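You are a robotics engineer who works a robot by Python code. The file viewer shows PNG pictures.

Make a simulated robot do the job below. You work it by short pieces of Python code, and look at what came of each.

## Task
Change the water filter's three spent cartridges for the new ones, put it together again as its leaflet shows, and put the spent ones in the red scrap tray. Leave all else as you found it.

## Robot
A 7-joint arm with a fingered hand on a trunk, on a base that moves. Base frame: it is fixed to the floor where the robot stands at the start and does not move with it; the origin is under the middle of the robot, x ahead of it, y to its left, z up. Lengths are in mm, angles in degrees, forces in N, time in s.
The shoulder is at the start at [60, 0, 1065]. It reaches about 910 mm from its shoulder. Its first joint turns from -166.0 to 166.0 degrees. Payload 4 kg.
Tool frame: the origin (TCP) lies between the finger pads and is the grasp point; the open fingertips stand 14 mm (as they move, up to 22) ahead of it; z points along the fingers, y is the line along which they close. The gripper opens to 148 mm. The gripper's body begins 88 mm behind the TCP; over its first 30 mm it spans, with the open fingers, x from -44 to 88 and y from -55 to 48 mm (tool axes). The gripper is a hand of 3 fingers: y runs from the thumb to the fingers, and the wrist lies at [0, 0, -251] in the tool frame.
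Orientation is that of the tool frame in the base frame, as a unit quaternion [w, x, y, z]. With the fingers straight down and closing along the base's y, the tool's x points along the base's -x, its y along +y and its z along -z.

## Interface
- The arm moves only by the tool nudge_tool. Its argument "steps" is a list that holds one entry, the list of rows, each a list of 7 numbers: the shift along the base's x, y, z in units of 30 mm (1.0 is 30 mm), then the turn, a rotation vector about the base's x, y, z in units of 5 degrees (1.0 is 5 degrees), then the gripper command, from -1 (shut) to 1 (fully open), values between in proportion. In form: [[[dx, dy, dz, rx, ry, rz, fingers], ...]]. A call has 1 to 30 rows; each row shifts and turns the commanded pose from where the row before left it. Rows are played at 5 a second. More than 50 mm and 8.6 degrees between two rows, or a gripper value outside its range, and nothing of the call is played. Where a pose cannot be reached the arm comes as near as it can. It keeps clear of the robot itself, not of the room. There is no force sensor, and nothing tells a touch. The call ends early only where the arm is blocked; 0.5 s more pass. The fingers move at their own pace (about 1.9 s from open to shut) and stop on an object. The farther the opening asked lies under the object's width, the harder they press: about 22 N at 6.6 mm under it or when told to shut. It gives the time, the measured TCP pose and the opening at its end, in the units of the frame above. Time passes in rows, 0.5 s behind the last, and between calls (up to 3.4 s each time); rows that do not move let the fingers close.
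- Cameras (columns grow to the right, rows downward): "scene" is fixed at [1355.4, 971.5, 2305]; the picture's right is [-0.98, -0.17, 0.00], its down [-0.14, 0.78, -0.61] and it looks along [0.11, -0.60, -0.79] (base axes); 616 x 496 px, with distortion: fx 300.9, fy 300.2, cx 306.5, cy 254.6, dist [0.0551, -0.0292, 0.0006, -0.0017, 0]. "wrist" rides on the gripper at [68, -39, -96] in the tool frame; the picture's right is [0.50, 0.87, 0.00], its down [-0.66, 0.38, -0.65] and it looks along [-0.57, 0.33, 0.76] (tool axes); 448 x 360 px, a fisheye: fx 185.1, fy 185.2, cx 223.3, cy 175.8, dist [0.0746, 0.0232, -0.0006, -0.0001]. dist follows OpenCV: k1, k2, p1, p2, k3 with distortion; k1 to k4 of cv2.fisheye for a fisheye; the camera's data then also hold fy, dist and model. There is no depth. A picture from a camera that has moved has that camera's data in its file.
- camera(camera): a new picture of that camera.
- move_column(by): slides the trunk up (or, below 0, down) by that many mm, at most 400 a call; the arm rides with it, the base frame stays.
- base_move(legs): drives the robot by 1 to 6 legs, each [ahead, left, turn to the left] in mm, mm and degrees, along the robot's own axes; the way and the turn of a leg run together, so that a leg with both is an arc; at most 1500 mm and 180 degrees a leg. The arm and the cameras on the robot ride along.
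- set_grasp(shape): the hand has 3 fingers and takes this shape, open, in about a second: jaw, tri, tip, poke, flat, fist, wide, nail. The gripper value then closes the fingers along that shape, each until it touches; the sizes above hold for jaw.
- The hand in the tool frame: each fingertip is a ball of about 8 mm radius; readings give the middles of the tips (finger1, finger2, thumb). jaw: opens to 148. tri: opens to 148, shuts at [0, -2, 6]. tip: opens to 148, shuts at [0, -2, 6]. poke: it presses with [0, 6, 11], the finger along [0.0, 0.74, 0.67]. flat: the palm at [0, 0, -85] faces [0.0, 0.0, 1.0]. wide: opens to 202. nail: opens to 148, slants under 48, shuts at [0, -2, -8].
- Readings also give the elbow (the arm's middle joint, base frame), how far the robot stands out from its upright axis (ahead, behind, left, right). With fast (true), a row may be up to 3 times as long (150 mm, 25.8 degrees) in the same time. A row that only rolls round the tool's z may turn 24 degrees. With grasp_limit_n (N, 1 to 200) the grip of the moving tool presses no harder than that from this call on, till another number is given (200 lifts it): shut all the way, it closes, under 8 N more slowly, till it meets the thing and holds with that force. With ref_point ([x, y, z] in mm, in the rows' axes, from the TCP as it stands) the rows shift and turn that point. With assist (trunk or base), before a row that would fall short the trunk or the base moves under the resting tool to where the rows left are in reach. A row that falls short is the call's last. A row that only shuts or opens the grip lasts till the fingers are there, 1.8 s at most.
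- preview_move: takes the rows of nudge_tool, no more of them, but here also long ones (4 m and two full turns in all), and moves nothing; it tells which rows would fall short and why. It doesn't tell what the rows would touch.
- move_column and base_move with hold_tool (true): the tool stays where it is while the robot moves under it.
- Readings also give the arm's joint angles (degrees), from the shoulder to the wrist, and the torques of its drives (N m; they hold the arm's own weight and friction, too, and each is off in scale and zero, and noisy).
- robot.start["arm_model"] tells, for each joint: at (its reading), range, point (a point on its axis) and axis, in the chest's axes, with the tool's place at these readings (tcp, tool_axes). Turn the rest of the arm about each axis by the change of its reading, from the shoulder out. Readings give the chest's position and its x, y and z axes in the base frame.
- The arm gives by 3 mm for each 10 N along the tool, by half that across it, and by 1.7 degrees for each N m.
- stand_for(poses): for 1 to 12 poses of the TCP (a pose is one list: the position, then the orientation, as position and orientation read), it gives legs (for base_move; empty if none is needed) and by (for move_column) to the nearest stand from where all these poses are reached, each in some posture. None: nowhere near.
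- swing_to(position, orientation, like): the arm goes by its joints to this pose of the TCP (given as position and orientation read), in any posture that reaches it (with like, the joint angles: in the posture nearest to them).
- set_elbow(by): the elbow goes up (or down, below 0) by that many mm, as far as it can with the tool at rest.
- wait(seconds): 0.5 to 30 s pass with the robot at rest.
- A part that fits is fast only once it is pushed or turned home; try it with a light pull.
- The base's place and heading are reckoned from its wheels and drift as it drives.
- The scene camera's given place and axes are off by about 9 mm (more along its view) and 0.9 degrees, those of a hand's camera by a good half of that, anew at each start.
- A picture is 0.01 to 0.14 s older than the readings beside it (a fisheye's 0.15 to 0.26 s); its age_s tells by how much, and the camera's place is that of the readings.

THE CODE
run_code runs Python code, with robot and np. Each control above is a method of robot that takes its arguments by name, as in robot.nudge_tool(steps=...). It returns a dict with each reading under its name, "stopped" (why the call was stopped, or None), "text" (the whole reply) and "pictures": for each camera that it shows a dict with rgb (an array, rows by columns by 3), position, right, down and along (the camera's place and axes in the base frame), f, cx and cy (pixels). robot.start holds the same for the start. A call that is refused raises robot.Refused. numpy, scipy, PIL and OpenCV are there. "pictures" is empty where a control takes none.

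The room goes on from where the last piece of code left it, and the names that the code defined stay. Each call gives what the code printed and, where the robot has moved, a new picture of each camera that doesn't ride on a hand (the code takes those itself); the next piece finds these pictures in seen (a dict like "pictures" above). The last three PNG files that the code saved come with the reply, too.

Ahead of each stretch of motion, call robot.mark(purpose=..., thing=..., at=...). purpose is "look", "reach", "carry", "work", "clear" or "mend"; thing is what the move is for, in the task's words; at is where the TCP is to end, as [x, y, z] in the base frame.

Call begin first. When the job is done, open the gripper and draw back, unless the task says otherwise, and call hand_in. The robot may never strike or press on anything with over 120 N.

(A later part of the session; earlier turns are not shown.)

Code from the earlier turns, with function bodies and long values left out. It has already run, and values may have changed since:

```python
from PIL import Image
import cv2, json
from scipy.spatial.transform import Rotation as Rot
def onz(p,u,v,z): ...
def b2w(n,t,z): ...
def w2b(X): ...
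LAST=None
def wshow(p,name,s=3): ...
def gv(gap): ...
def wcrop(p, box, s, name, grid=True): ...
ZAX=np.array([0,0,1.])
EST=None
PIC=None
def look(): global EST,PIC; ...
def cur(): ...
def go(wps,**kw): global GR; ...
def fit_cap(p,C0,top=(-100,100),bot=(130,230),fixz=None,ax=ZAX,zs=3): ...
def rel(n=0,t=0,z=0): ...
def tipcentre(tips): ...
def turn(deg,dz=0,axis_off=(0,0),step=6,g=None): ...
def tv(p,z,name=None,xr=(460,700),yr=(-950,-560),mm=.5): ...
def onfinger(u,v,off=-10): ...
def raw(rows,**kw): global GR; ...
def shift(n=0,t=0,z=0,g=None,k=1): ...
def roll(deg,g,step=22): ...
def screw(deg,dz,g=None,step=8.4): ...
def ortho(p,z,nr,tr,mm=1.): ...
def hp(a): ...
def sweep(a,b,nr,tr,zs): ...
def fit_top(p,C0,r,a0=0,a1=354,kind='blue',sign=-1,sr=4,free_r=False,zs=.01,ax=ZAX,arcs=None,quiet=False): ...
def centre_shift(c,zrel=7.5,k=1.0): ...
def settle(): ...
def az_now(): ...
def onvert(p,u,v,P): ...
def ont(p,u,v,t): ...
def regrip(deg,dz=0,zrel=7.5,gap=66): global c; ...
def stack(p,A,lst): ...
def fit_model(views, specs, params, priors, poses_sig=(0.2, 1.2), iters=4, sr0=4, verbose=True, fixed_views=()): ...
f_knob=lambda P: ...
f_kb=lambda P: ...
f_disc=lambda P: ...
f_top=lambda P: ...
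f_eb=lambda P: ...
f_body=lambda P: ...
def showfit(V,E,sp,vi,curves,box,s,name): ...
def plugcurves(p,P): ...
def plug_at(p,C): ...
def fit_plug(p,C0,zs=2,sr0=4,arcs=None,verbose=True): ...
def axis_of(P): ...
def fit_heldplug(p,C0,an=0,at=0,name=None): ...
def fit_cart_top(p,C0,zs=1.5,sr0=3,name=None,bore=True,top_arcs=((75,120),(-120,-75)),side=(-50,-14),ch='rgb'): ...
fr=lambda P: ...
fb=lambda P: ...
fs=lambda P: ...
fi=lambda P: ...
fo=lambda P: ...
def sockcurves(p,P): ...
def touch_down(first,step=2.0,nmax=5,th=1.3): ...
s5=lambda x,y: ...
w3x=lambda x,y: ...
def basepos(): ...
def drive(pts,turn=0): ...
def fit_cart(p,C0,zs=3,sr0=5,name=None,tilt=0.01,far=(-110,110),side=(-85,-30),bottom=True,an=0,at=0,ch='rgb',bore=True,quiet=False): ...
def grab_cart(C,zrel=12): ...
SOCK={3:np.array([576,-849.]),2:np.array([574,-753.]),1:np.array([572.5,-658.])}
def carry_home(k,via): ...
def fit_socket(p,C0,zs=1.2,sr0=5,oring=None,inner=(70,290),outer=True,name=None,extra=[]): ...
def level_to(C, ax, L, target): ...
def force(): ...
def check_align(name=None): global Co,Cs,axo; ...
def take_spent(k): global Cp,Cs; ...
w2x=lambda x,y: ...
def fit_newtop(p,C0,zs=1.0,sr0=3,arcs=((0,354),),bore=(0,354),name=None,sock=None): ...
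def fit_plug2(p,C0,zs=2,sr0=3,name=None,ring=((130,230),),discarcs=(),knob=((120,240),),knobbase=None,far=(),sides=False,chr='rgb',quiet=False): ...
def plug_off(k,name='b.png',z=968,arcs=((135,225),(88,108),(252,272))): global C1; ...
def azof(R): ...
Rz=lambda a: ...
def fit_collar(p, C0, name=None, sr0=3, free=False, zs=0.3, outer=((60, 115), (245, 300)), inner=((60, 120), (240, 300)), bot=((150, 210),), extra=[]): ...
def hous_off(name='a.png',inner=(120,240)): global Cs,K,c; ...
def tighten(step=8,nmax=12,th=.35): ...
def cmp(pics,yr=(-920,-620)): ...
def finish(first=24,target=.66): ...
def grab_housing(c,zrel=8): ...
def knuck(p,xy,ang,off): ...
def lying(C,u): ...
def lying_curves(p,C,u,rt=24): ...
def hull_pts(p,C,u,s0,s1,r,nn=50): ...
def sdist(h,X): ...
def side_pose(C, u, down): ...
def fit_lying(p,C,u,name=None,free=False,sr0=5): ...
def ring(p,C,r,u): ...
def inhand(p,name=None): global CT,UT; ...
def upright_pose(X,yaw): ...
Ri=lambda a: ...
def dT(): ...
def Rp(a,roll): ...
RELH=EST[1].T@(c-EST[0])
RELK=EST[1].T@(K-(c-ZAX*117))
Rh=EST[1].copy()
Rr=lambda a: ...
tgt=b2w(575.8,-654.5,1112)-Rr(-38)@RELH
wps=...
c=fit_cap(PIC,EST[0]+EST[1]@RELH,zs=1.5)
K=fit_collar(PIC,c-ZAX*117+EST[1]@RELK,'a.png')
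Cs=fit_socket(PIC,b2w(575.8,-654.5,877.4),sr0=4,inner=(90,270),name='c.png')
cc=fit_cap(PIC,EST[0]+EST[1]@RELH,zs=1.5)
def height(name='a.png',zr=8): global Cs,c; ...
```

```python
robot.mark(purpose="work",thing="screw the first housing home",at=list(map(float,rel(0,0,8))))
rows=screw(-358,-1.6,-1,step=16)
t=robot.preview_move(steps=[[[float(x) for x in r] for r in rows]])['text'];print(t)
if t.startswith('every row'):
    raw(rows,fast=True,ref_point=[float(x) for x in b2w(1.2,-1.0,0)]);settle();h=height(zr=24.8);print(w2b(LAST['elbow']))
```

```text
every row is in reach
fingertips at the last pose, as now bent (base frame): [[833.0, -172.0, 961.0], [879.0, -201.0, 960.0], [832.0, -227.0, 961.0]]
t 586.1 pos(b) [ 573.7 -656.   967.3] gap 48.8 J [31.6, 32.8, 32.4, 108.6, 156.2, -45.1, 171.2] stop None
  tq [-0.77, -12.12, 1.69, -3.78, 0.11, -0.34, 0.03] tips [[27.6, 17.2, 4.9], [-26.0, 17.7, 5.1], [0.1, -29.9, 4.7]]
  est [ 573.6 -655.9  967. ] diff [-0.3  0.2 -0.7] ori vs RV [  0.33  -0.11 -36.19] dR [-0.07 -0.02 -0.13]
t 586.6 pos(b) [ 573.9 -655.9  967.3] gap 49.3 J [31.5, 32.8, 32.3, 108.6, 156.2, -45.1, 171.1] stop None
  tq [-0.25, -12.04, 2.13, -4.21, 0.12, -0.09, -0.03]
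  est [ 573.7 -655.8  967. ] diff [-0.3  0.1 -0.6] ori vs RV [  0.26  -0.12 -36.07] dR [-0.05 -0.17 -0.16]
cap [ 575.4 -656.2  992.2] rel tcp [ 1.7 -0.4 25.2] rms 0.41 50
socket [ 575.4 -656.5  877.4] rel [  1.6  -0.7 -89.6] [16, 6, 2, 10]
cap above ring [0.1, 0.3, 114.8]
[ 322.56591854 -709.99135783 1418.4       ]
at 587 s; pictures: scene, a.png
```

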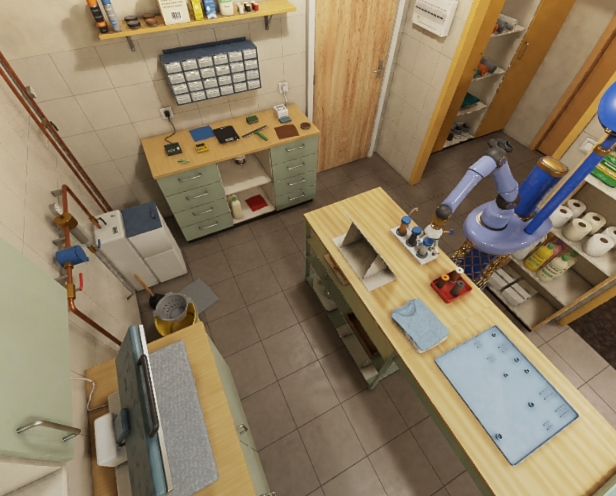

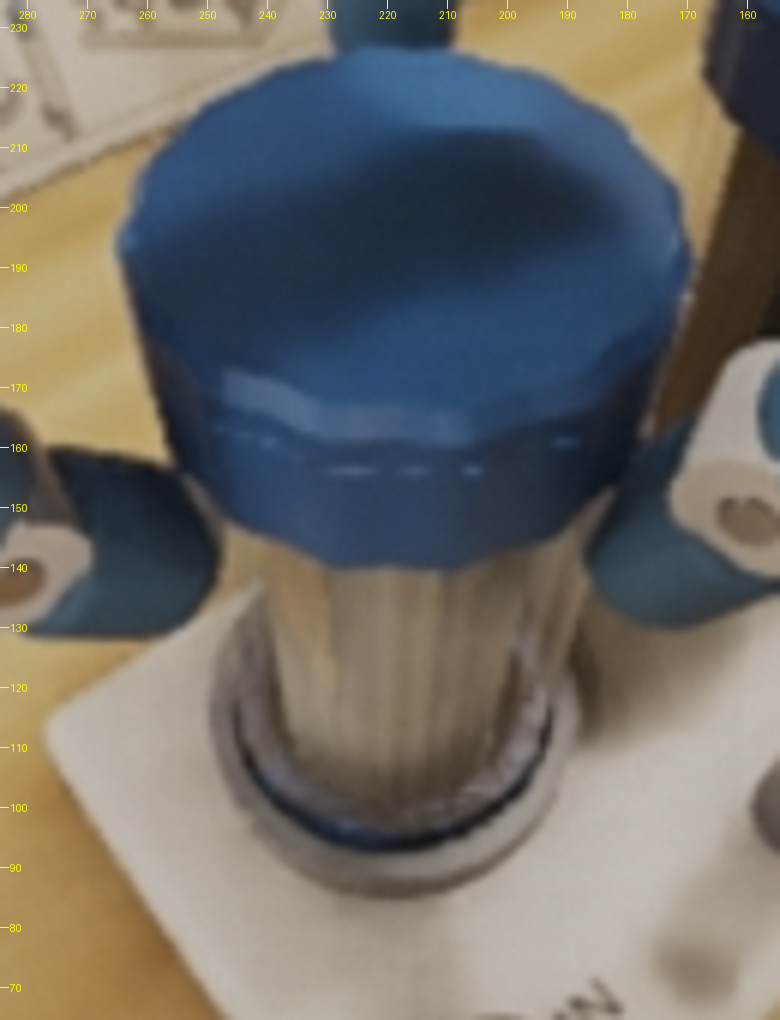

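```python
def pv(rows): 
    t=robot.preview_move(steps=[[[float(x) for x in r] for r in rows]])['text'];return t.split('\n')[0]
up=shift(1.5,-.6,0,gv(64))+shift(0,0,0,gv(64))+shift(0,0,17.5,gv(66),2)
for deg in (372,378,384): print(deg,pv(up+screw(deg,0,gv(66),22)))
```

```text
372 every row is in reach
378 every row is in reach
384 would fall short: row 22 (row 22: joint 7 at its end (1 is at the shoulder); short by 0.0 mm and 4.0 degrees; another posture of the arm reaches the last pose; with assist the robot looks for a place from which the rows are in reach)
at 587 s; pictures: scene
```

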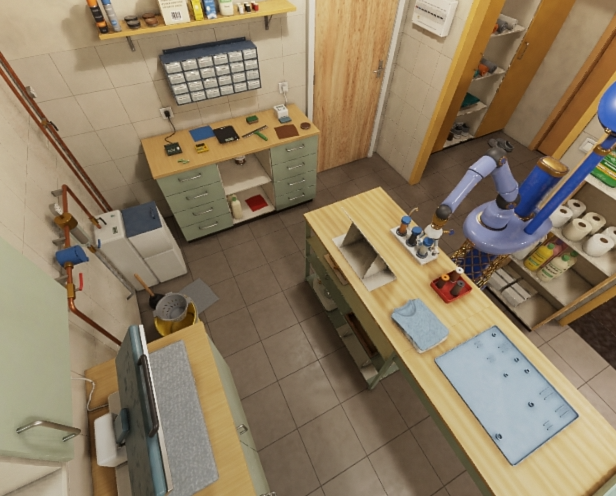

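```python
raw(up+screw(374,0,gv(66),22),fast=True,grasp_limit_n=200);settle()
c=fit_cap(PIC,EST[0]+ZAX*8,zs=5);dn,dt,dz=centre_shift(c,8,.7)
raw(shift(dn,dt,dz*.7,-1)+shift(0,0,0,-1,4));h=height(None)
rows=screw(-376,-2.1,-1,step=16);t=pv(rows);print(t)
if t.startswith('every row'):
    raw(rows,fast=True);h=height()
```

```text
t 591.2 pos(b) [ 574.3 -656.   983.7] gap 67.0 J [59.8, 74.3, 91.3, 107.8, 105.2, -86.0, -168.9] stop None
  tq [-0.54, -13.46, 7.19, -1.72, 0.05, 0.0, -0.07] tips [[36.3, 22.2, 6.3], [-34.7, 20.4, 5.7], [0.3, -41.1, 6.6]]
  est [ 573.9 -656.   984.1] diff [-0.8 -0.1  0.8] ori vs RV [  0.31  -0.28 -22.06] dR [ 0.    0.14 -0.01]
t 591.7 pos(b) [ 574.8 -656.2  983.2] gap 67.0 J [59.6, 74.2, 91.0, 107.5, 105.2, -86.2, -168.8] stop None
  tq [-0.21, -13.53, 7.19, -1.6, 0.01, 0.01, 0.0]
  est [ 574.8 -656.5  983.1] diff [ 0.  -0.7 -0.3] ori vs RV [-1.000e-02 -1.200e-01 -2.221e+01] dR [-0.07  0.09 -0.05]
cap [ 575.4 -656.1  991.6] rel tcp [0.6 0.4 8.5] rms 0.38 50
t 593.6 pos(b) [ 574.9 -654.7  982.9] gap 52.8 J [59.4, 74.2, 91.0, 107.4, 105.3, -86.2, -168.8] stop None
  tq [-0.44, -13.74, 7.93, -1.85, -0.05, 0.18, -0.04] tips [[29.3, 17.1, 5.1], [-27.7, 16.2, 4.9], [-0.6, -33.1, 5.3]]
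  est [ 575.1 -655.8  983.5] diff [ 0.5 -2.1  1.2] ori vs RV [ -0.04  -0.11 -22.2 ] dR [ 0.03 -0.03 -0.05]
cap [ 575.3 -656.3  991.9] rel tcp [ 0.2 -0.5  8.4] rms 0.39 49
socket [ 575.3 -656.7  877.7] rel [   0.2   -0.9 -105.8] [16, 6, 3, 10]
cap above ring [0.0, 0.4, 114.2]
every row is in reach
t 598.8 pos(b) [ 574.2 -656.5  981. ] gap 52.1 J [32.0, 31.6, 32.9, 107.4, 157.6, -47.5, 172.1] stop None
  tq [-0.28, -13.18, 1.7, -5.82, -0.21, 0.75, 0.03] tips [[29.5, 16.3, 5.3], [-27.0, 15.6, 5.3], [-0.6, -33.1, 5.3]]
  est [ 574.8 -656.4  982. ] diff [1.1 0.2 1.9] ori vs RV [  0.22   0.04 -38.38] dR [ 0.1  -0.03  0.01]
cap [ 574.6 -656.3  990.4] rel tcp [-0.2  0.1  8.5] rms 0.4 49
socket [ 574.7 -656.7  877.2] rel [-1.000e-01 -3.000e-01 -1.047e+02] [16, 6, 2, 10]
cap above ring [-0.1, 0.4, 113.2]
at 599 s; pictures: scene, a.png
```

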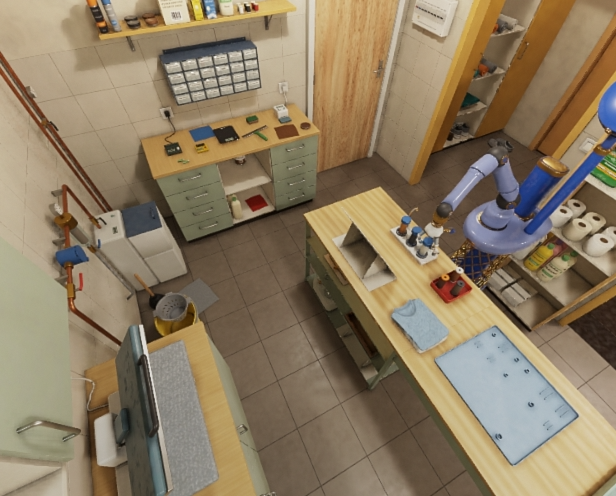

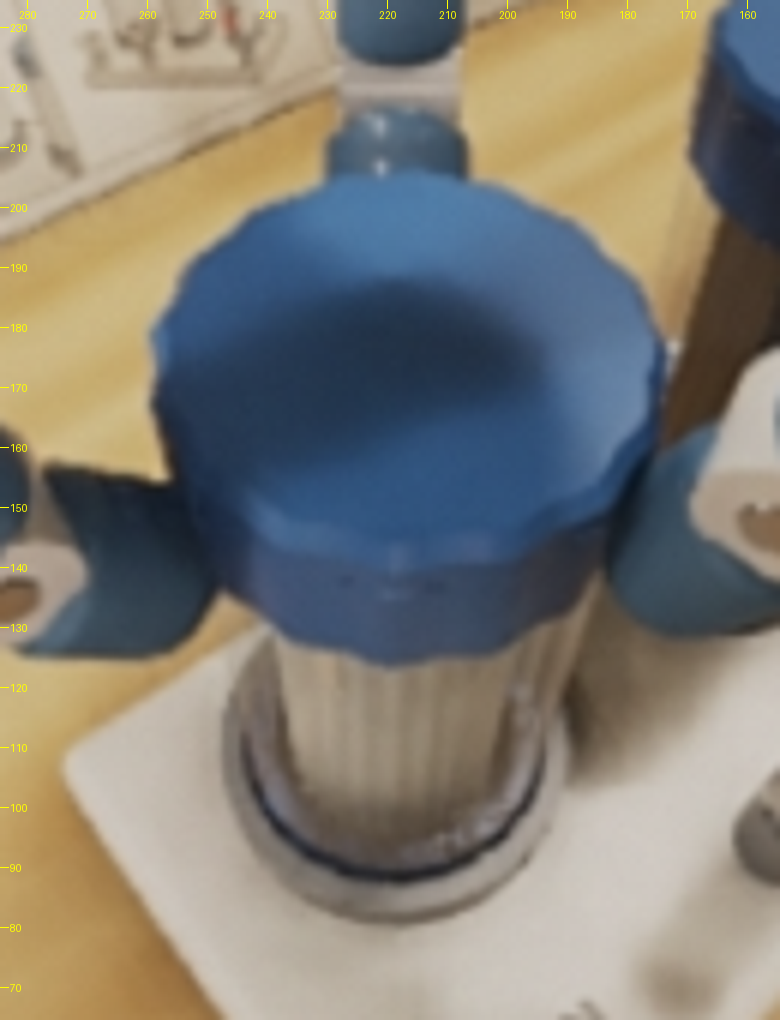

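```python
print(pv(shift(0,0,0,gv(66))+screw(376,0,gv(66),22)))
regrip(376,0,zrel=8,gap=66)
raw(screw(-288,-1.7,-1,step=16),fast=True);print(LAST['joint torques'][6])
print(pv(screw(-88,-.5,-1)),'|',pv(screw(-94,-.5,-1)),'|',pv(screw(-100,-.5,-1)))
```

```text
every row is in reach
t 603.9 pos(b) [ 574.7 -656.8  981.6] gap 66.8 J [59.7, 74.4, 90.6, 107.6, 105.0, -85.7, -169.0] stop None
  tq [-0.67, -13.74, 7.11, -1.46, -0.01, -0.02, -0.02] tips [[35.7, 20.3, 6.3], [-35.1, 20.4, 4.9], [0.2, -40.6, 5.2]]
  est [ 575.  -657.   981.5] diff [ 0.5 -0.4 -0.2] ori vs RV [  0.2   -0.16 -22.08] dR [-0.01 -0.06 -0.06]
t 604.4 pos(b) [ 575.1 -656.8  981.3] gap 66.8 J [59.6, 74.4, 90.5, 107.6, 105.0, -85.7, -169.0] stop None
  tq [-0.18, -13.26, 7.27, -1.55, 0.05, -0.01, 0.0]
  est [ 575.4 -656.9  981.1] diff [ 0.6 -0.3 -0.3] ori vs RV [  0.13  -0.12 -22.16] dR [ 0.04 -0.12  0.04]
cap [ 575.5 -656.1  990.1] rel tcp [0.1 0.8 8.9] rms 0.39 50
t 606.2 pos(b) [ 575.3 -656.7  981.3] gap 52.1 J [59.6, 74.4, 90.5, 107.5, 105.1, -85.7, -169.1] stop None
  tq [-0.1, -13.78, 7.91, -1.83, 0.02, -0.06, 0.0] tips [[30.2, 16.5, 5.1], [-27.0, 14.6, 5.8], [0.5, -33.3, 4.9]]
  est [ 575.6 -656.9  981.2] diff [ 0.6 -0.4 -0.3] ori vs RV [  0.15  -0.1  -22.08] dR [ 0.08 -0.1  -0.06]
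t 610.4 pos(b) [ 577.1 -655.   978.9] gap 51.5 J [45.8, 39.8, 53.1, 107.2, 140.9, -53.5, 97.2] stop None
  tq [0.41, -12.49, 3.39, -4.46, -0.26, -0.56, -0.04] tips [[29.0, 18.7, 4.5], [-26.8, 17.1, 5.2], [0.8, -32.1, 4.9]]
  est [ 576.9 -655.2  979.4] diff [-0.4 -0.5  1. ] ori vs RV [3.700e-01 1.000e-02 4.978e+01] dR [-0.1  -0.04 -0.  ]
-0.04
every row is in reach | every row is in reach | would fall short: row 12 (row 12: joint 5, 7 at its end (1 is at the shoulder); short by 2.0 mm and 6.0 degrees; another posture of the arm reaches the last pose; with assist the robot looks for a place from which the rows are in reach)
at 610 s; pictures: scene
```

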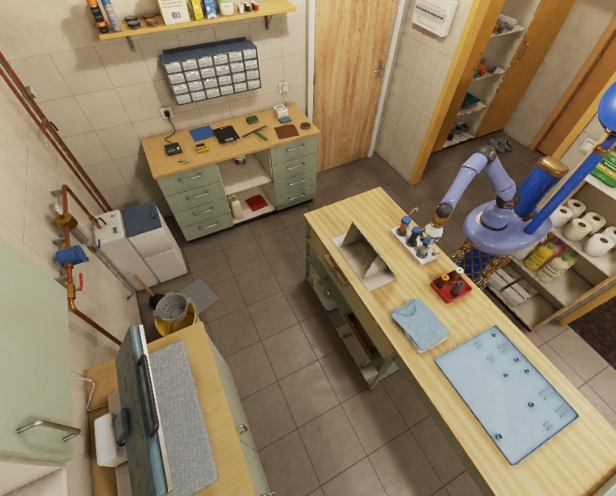

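```python
left=94.;pics=[PIC]
tighten(32,1,9);left-=32
for k in range(8):
    q=LAST['joint torques'][6]
    if q>.62 or left<3 or LAST['stopped']: break
    st=float(min(left,np.clip((.68-q)/.0155*(.5 if q<.25 else 1),4,16)))
    tighten(st,1,9);left-=st;pics.append(PIC)
look();pics.append(PIC);print('left',left);cmp(pics,(-900,-600));h=height(None)
```

```text
t 611.5 pos(b) [ 576.2 -656.4  980. ] gap 51.6 J [41.8, 36.6, 46.7, 107.2, 146.6, -50.9, 124.6] stop None
   az 17.9 tq7 0.03 [[30.0, 16.8, 4.7], [-25.7, 17.8, 4.7], [0.8, -32.1, 4.9]]
  est [ 576.1 -656.8  979.6] diff [-0.2 -0.8 -0.7] ori vs RV [ 0.38 -0.08 17.91] dR [ 0.05  0.03 -0.03]
t 612.3 pos(b) [ 576.  -656.5  980. ] gap 51.6 J [38.7, 35.0, 42.5, 107.2, 149.5, -49.8, 138.3] stop None
   az 2.1 tq7 0.18 [[30.0, 16.8, 4.7], [-26.1, 15.6, 4.8], [0.8, -32.1, 4.9]]
  est [ 576.7 -656.7  980.5] diff [ 1.4 -0.3  1. ] ori vs RV [-0.    0.09  2.07] dR [-0.13 -0.01  0.  ]
t 613.1 pos(b) [ 576.4 -656.5  980.2] gap 51.6 J [36.1, 33.6, 38.6, 107.3, 152.7, -48.7, 151.5] stop None
   az -13.8 tq7 0.32 [[31.4, 15.9, 4.6], [-24.9, 17.0, 4.5], [0.8, -32.1, 4.9]]
  est [ 575.9 -656.9  980. ] diff [-1.2 -1.  -0.4] ori vs RV [  0.06   0.03 -13.77] dR [-0.06  0.19 -0.01]
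t 613.9 pos(b) [ 576.3 -658.2  980.8] gap 51.7 J [33.0, 32.3, 34.5, 107.5, 155.5, -47.6, 164.9] stop None
   az -29.4 tq7 0.53 [[31.6, 15.6, 5.7], [-24.1, 18.2, 5.3], [-0.6, -32.6, 5.6]]
  est [ 576.  -658.2  979.9] diff [-0.6  0.1 -1.9] ori vs RV [ -0.14  -0.16 -29.41] dR [-0.01  0.08 -0.02]
t 615.0 pos(b) [ 574.8 -655.8  979.1] gap 51.9 J [30.1, 31.1, 30.6, 107.7, 159.1, -46.8, 171.8] stop None
   az -39.1 tq7 0.62 [[31.1, 15.1, 5.3], [-26.1, 17.8, 5.1], [-0.6, -32.6, 5.6]]
  est [ 574.6 -656.3  979.5] diff [-0.4 -1.   0.8] ori vs RV [ 1.400e-01 -2.000e-02 -3.909e+01] dR [0.1  0.06 0.03]
t 615.7 pos(b) [ 574.9 -655.6  978.9] gap 51.6 J [25.2, 30.0, 24.3, 107.6, 163.3, -45.8, 171.7] stop None
   az -42.3 tq7 0.72 [[31.1, 15.1, 5.3], [-26.1, 17.8, 5.1], [-0.6, -32.6, 5.6]]
  est [ 574.6 -655.9  978.7] diff [-0.6 -0.7 -0.5] ori vs RV [ -0.14  -0.06 -42.32] dR [0.21 0.07 0.03]
  est [ 574.6 -655.9  978.7] diff [-0.6 -0.7 -0.5] ori vs RV [ -0.14  -0.06 -42.32] dR [0.21 0.07 0.03]
left 0.32258064516128826
cap [ 574.8 -656.3  987.6] rel tcp [ 0.3 -0.3  8.9] rms 0.45 49
socket [ 574.9 -656.7  876.8] rel [   0.3   -0.7 -101.9] [16, 6, 0, 10]
cap above ring [-0.0, 0.4, 110.8]
at 616 s; pictures: scene, a.png, b.png
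```

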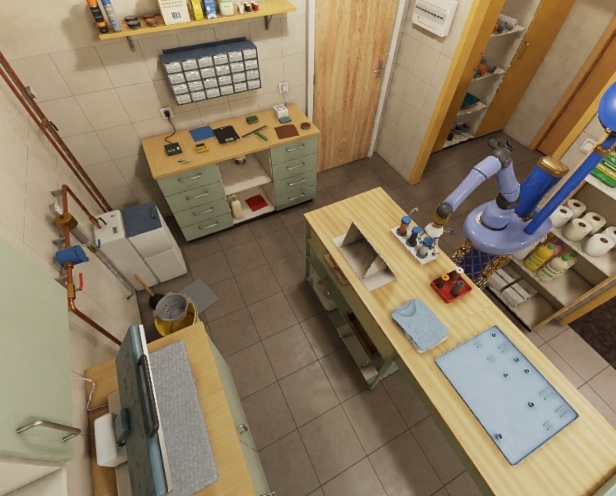

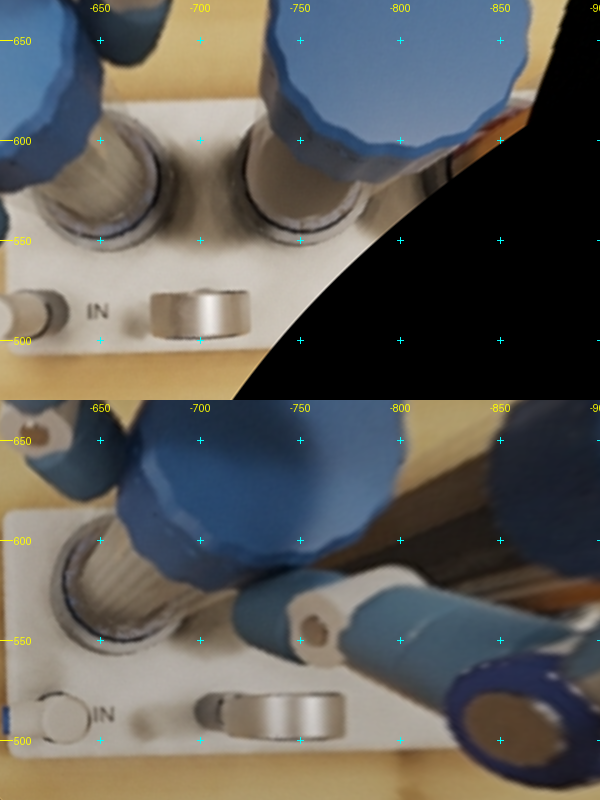

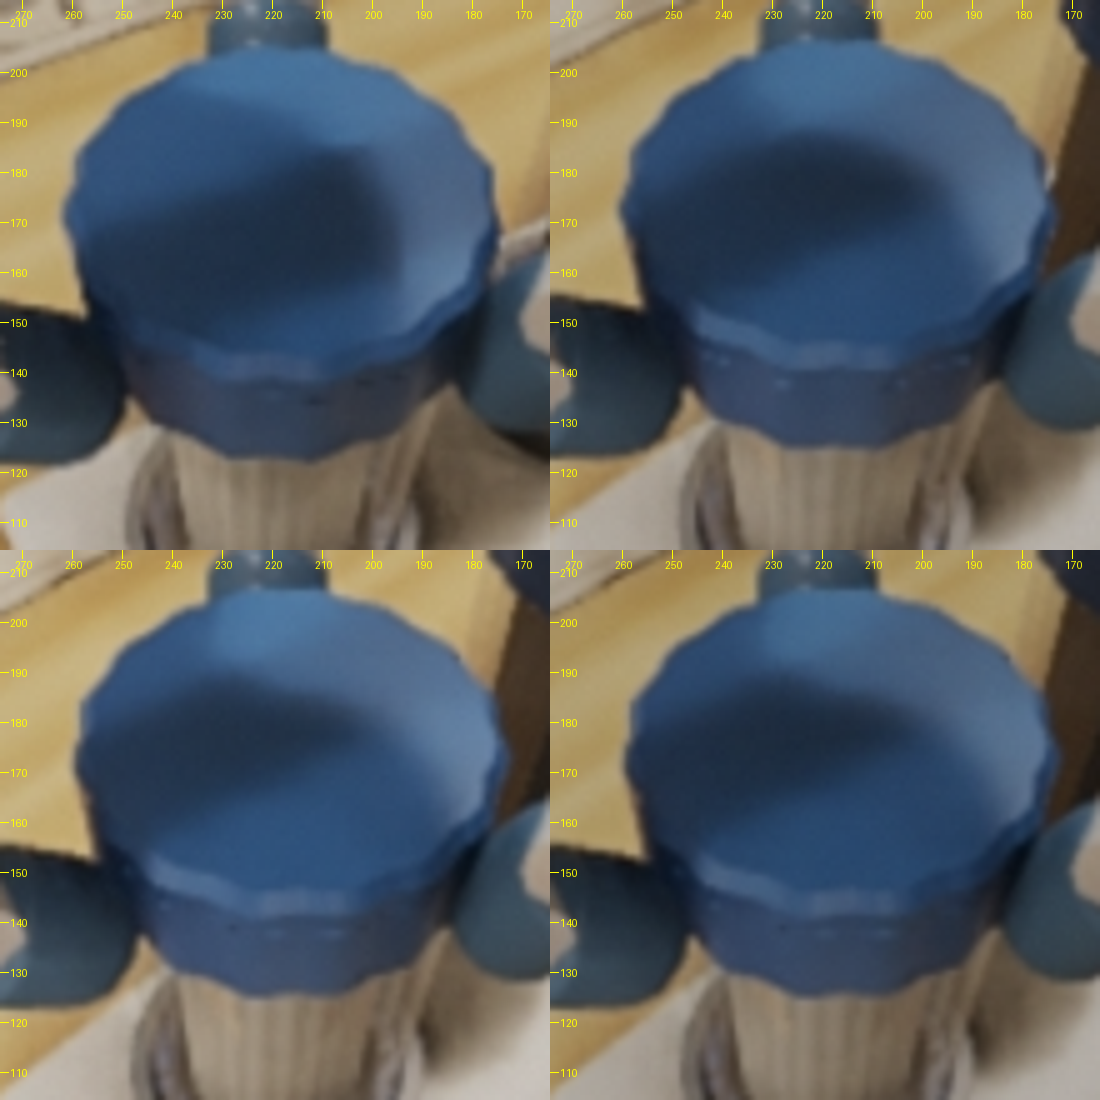

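```python
end=b2w(430,-690,1075)
robot.mark(purpose="clear",thing="water filter, put together again",at=list(map(float,end)))
raw(shift(0,0,0,gv(65))+shift(0,0,0,gv(65)))
wps=[(rel(0,0,45),Rz(-36),gv(66),15),(b2w(520,-668,1065),Rz(-18),1,22),(end,Rz(0),1,24)]
go(wps);settle()
wshow(PIC,'a.png',3)
```

```text
t 617.0 pos(b) [ 575.3 -655.3  978.9] gap 66.3 J [25.1, 29.9, 24.1, 107.6, 163.6, -45.8, 172.5] stop None
  tq [-0.19, -12.78, 1.45, -4.65, -0.01, -0.03, -0.06] tips [[35.9, 19.6, 5.3], [-33.6, 21.7, 5.8], [0.0, -40.9, 6.0]]
  est [ 575.2 -655.6  979.3] diff [-0.3 -0.6  0.8] ori vs RV [ 4.000e-02 -8.000e-02 -4.353e+01] dR [0.07 0.15 0.06]
t 619.7 pos(b) [ 429.3 -691.6 1077.6] gap 148.2 J [108.3, 16.6, 102.2, 129.1, 160.4, -55.9, 127.1] stop None
  tq [0.03, -2.26, 1.8, -5.35, 0.01, -0.09, -0.07] tips [[71.0, 41.1, 5.6], [-71.3, 41.6, 6.5], [0.6, -82.1, 6.1]]
  est [ 430.4 -692.  1077. ] diff [ 2.2 -1.  -1.1] ori vs RV [ 0.12 -0.14 -0.24] dR [-0.03  0.16 -0.02]
t 620.2 pos(b) [ 428.9 -693.5 1078. ] gap 148.2 J [108.2, 16.6, 102.0, 128.9, 160.5, -56.2, 127.1] stop None
  tq [-0.61, -2.62, 1.51, -5.37, 0.03, -0.04, -0.03]
  est [ 429.  -693.6 1078. ] diff [ 0.3 -0.3 -0.1] ori vs RV [ 0.11 -0.05 -0.36] dR [ 0.03  0.03 -0.04]
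at 620 s; pictures: scene, a.png
```

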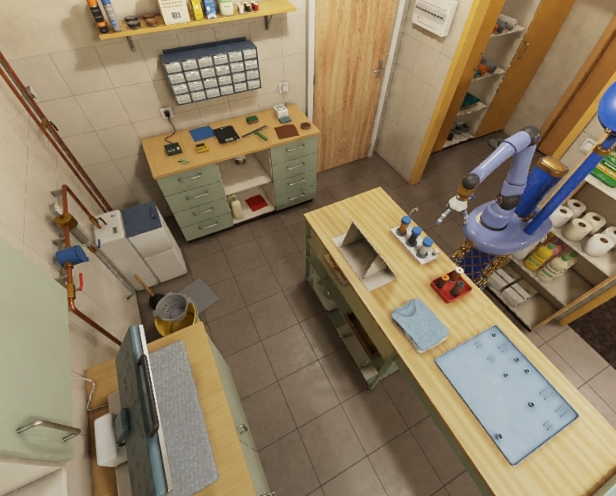

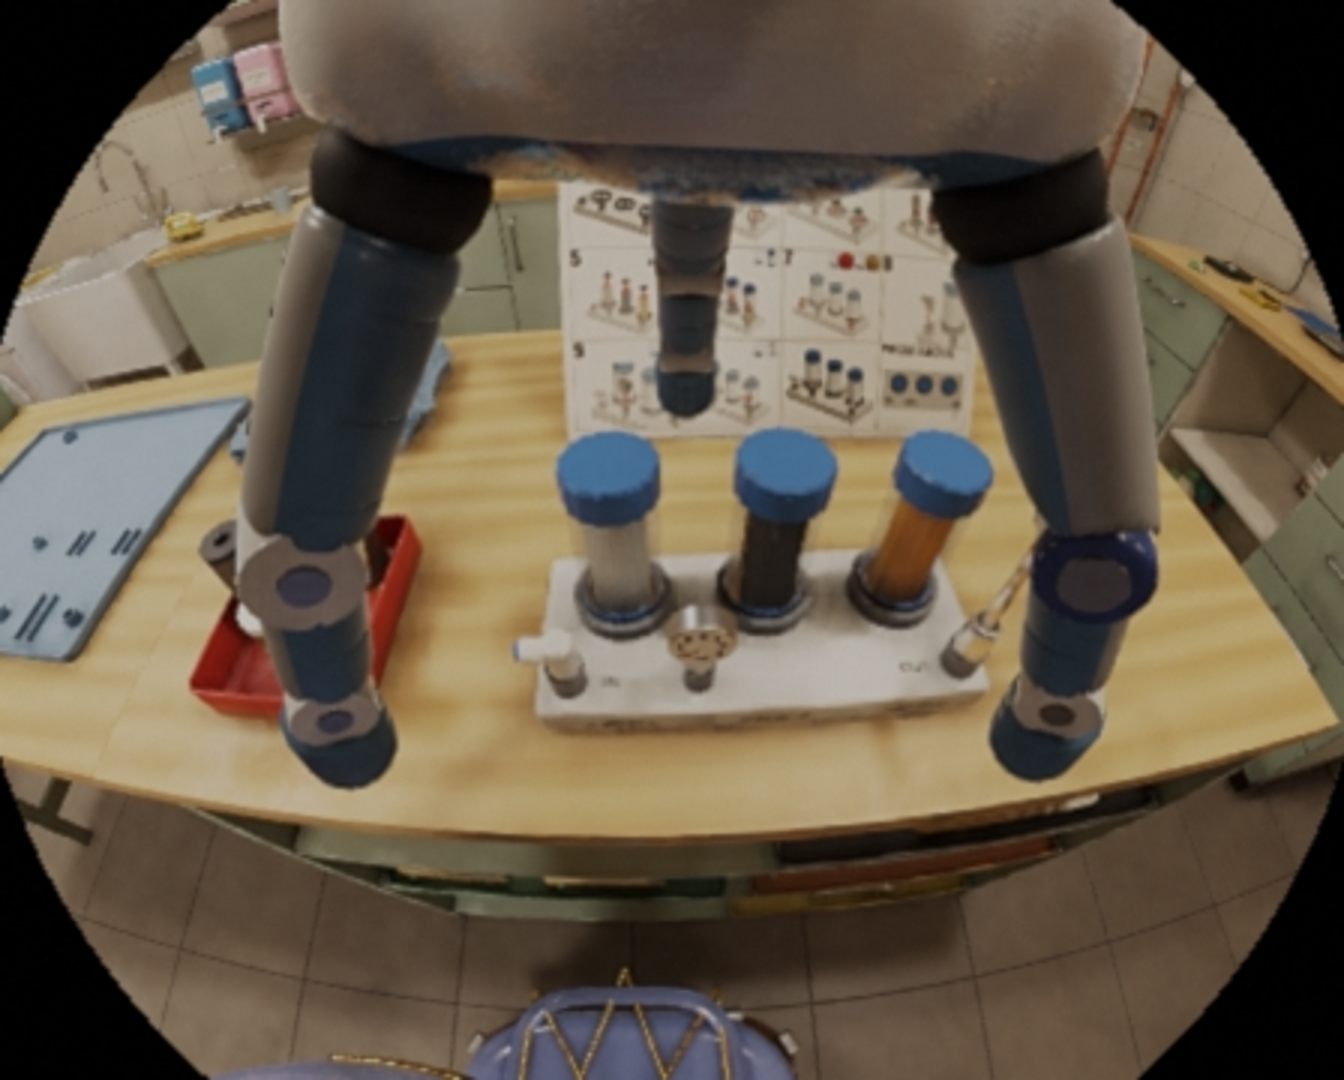

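```python
for k,xy in ((1,(608,457)),(2,(785,453)),(3,(946,457))):
    p_=onz(PIC,*w3x(*xy),988.3);fit_cap(PIC,p_,zs=5)
a=robot.start['pictures']['scene']['rgb'];b_=robot.camera(camera='scene')['pictures']['scene']['rgb']
box=(320,180,600,480)
W=Image.new('RGB',(1680,900))
for i,x in enumerate((a,b_)): W.paste(Image.fromarray(x).crop(box).resize((840,900),Image.BICUBIC),(840*i,0))
W.save('a.png')
df=np.abs(cv2.GaussianBlur(a.astype(float)/a.mean(),(0,0),1)-cv2.GaussianBlur(b_.astype(float)/b_.mean(),(0,0),1)).sum(2)
Image.fromarray(np.clip(df*300,0,255).astype(np.uint8)).resize((1232,992)).save('b.png')
wcrop(PIC,(90,105,290,230),6,'c.png',grid=False)
```

```text
cap [ 577.7 -655.9  986.3] rel tcp [148.7  37.8 -91.7] rms 0.13 50
cap [ 578.8 -751.4  987.8] rel tcp [149.8 -57.8 -90.2] rms 0.17 50
cap [ 582.7 -847.3  987.3] rel tcp [ 153.6 -153.7  -90.7] rms 0.16 50
at 620 s; pictures: a.png, b.png, c.png
```

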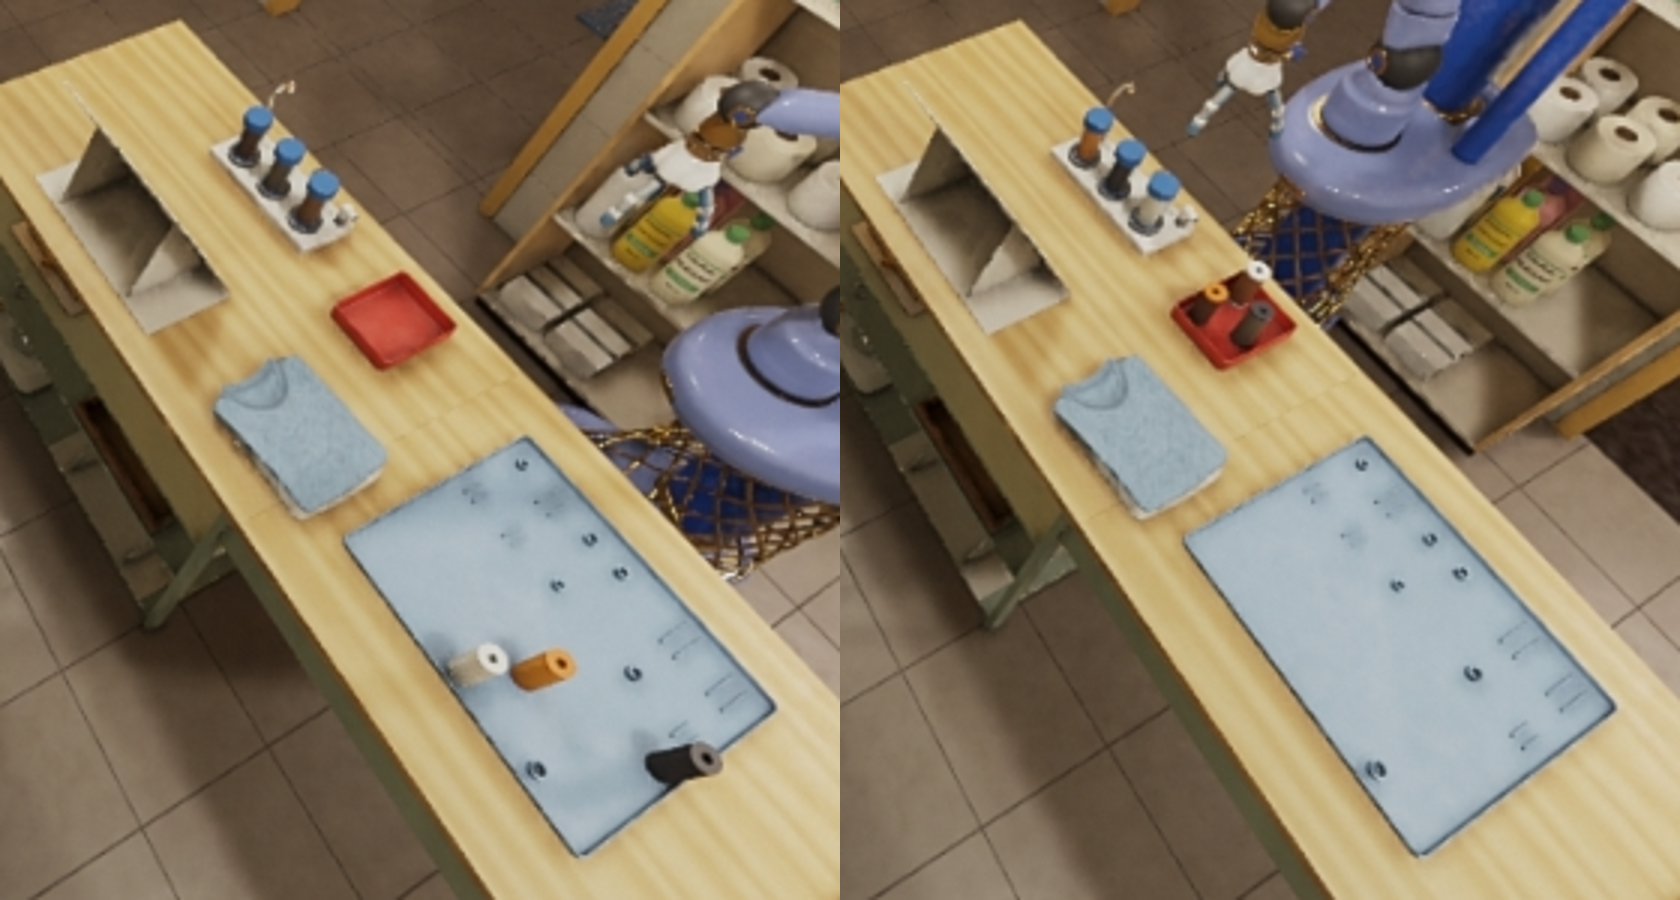

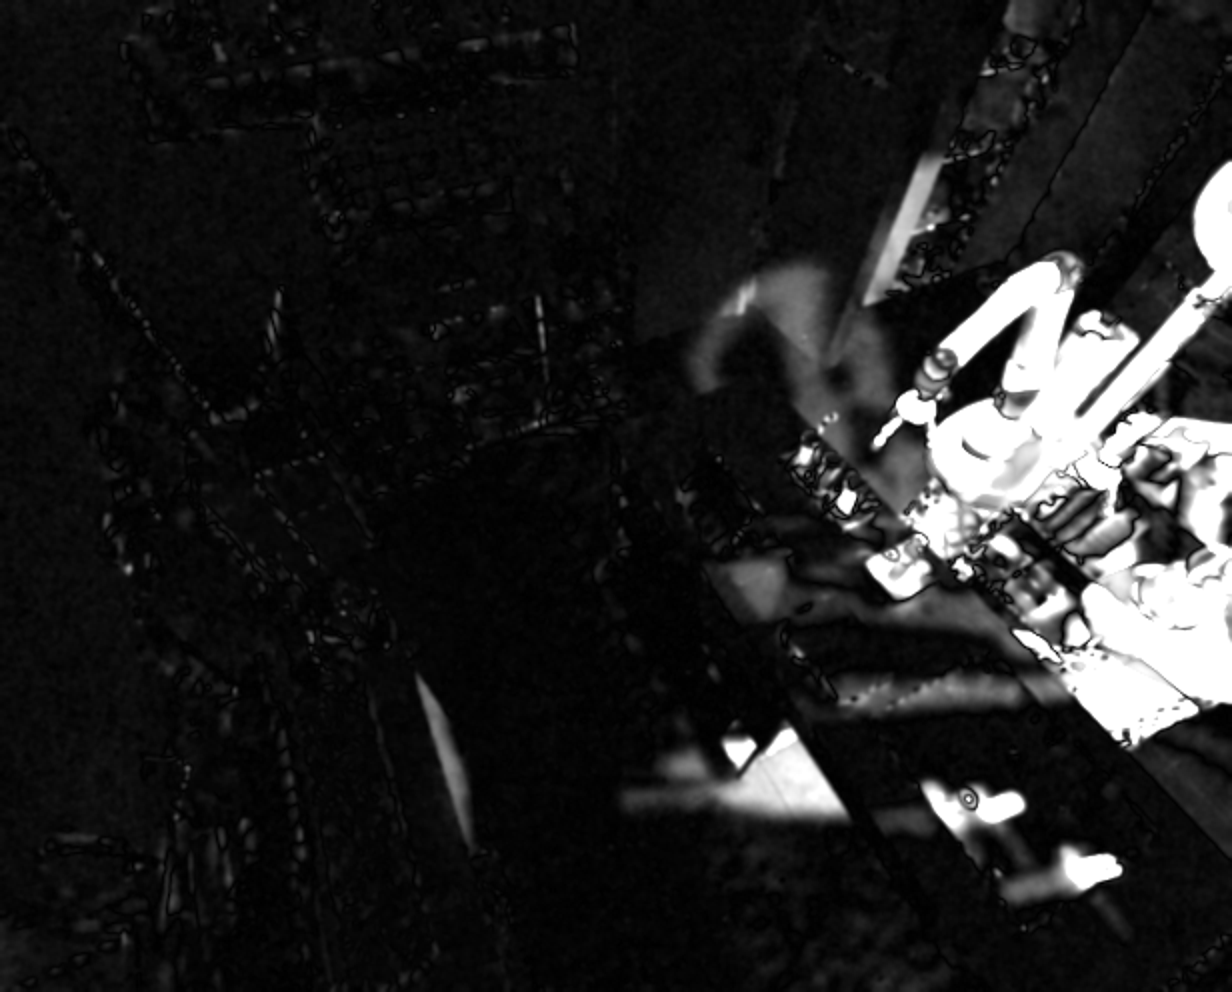

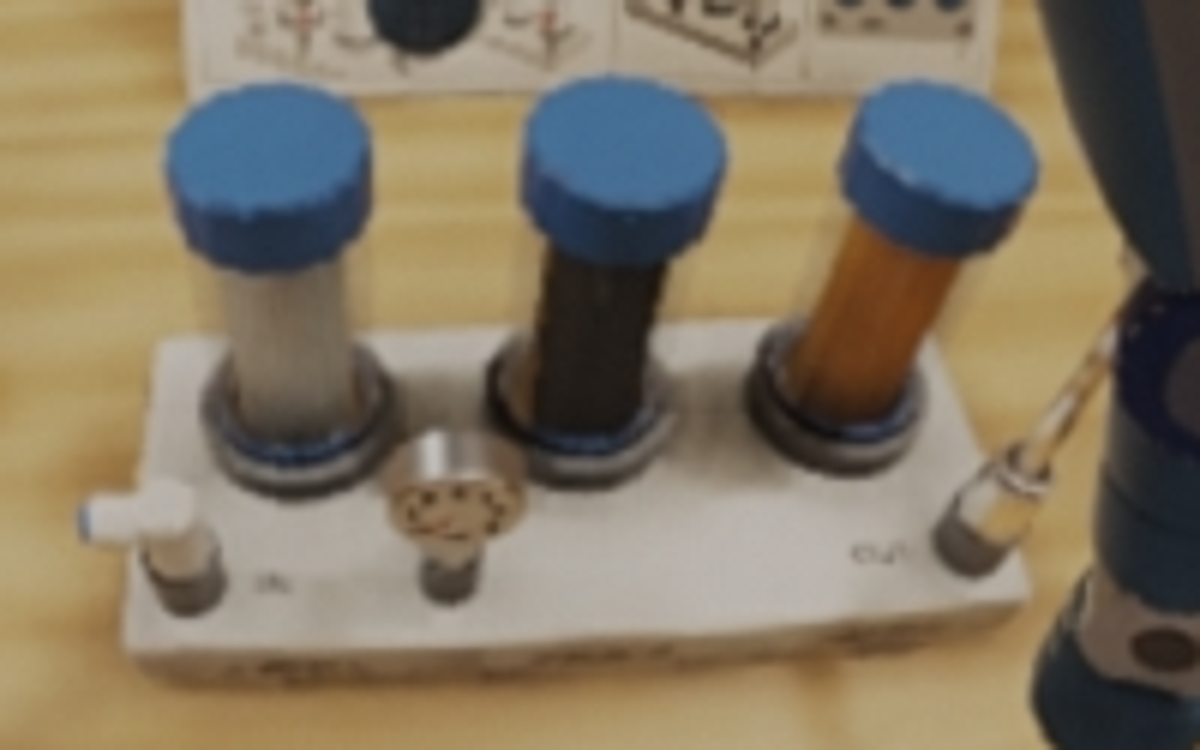

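Request:
hand_in()

```text
Handed in.
```

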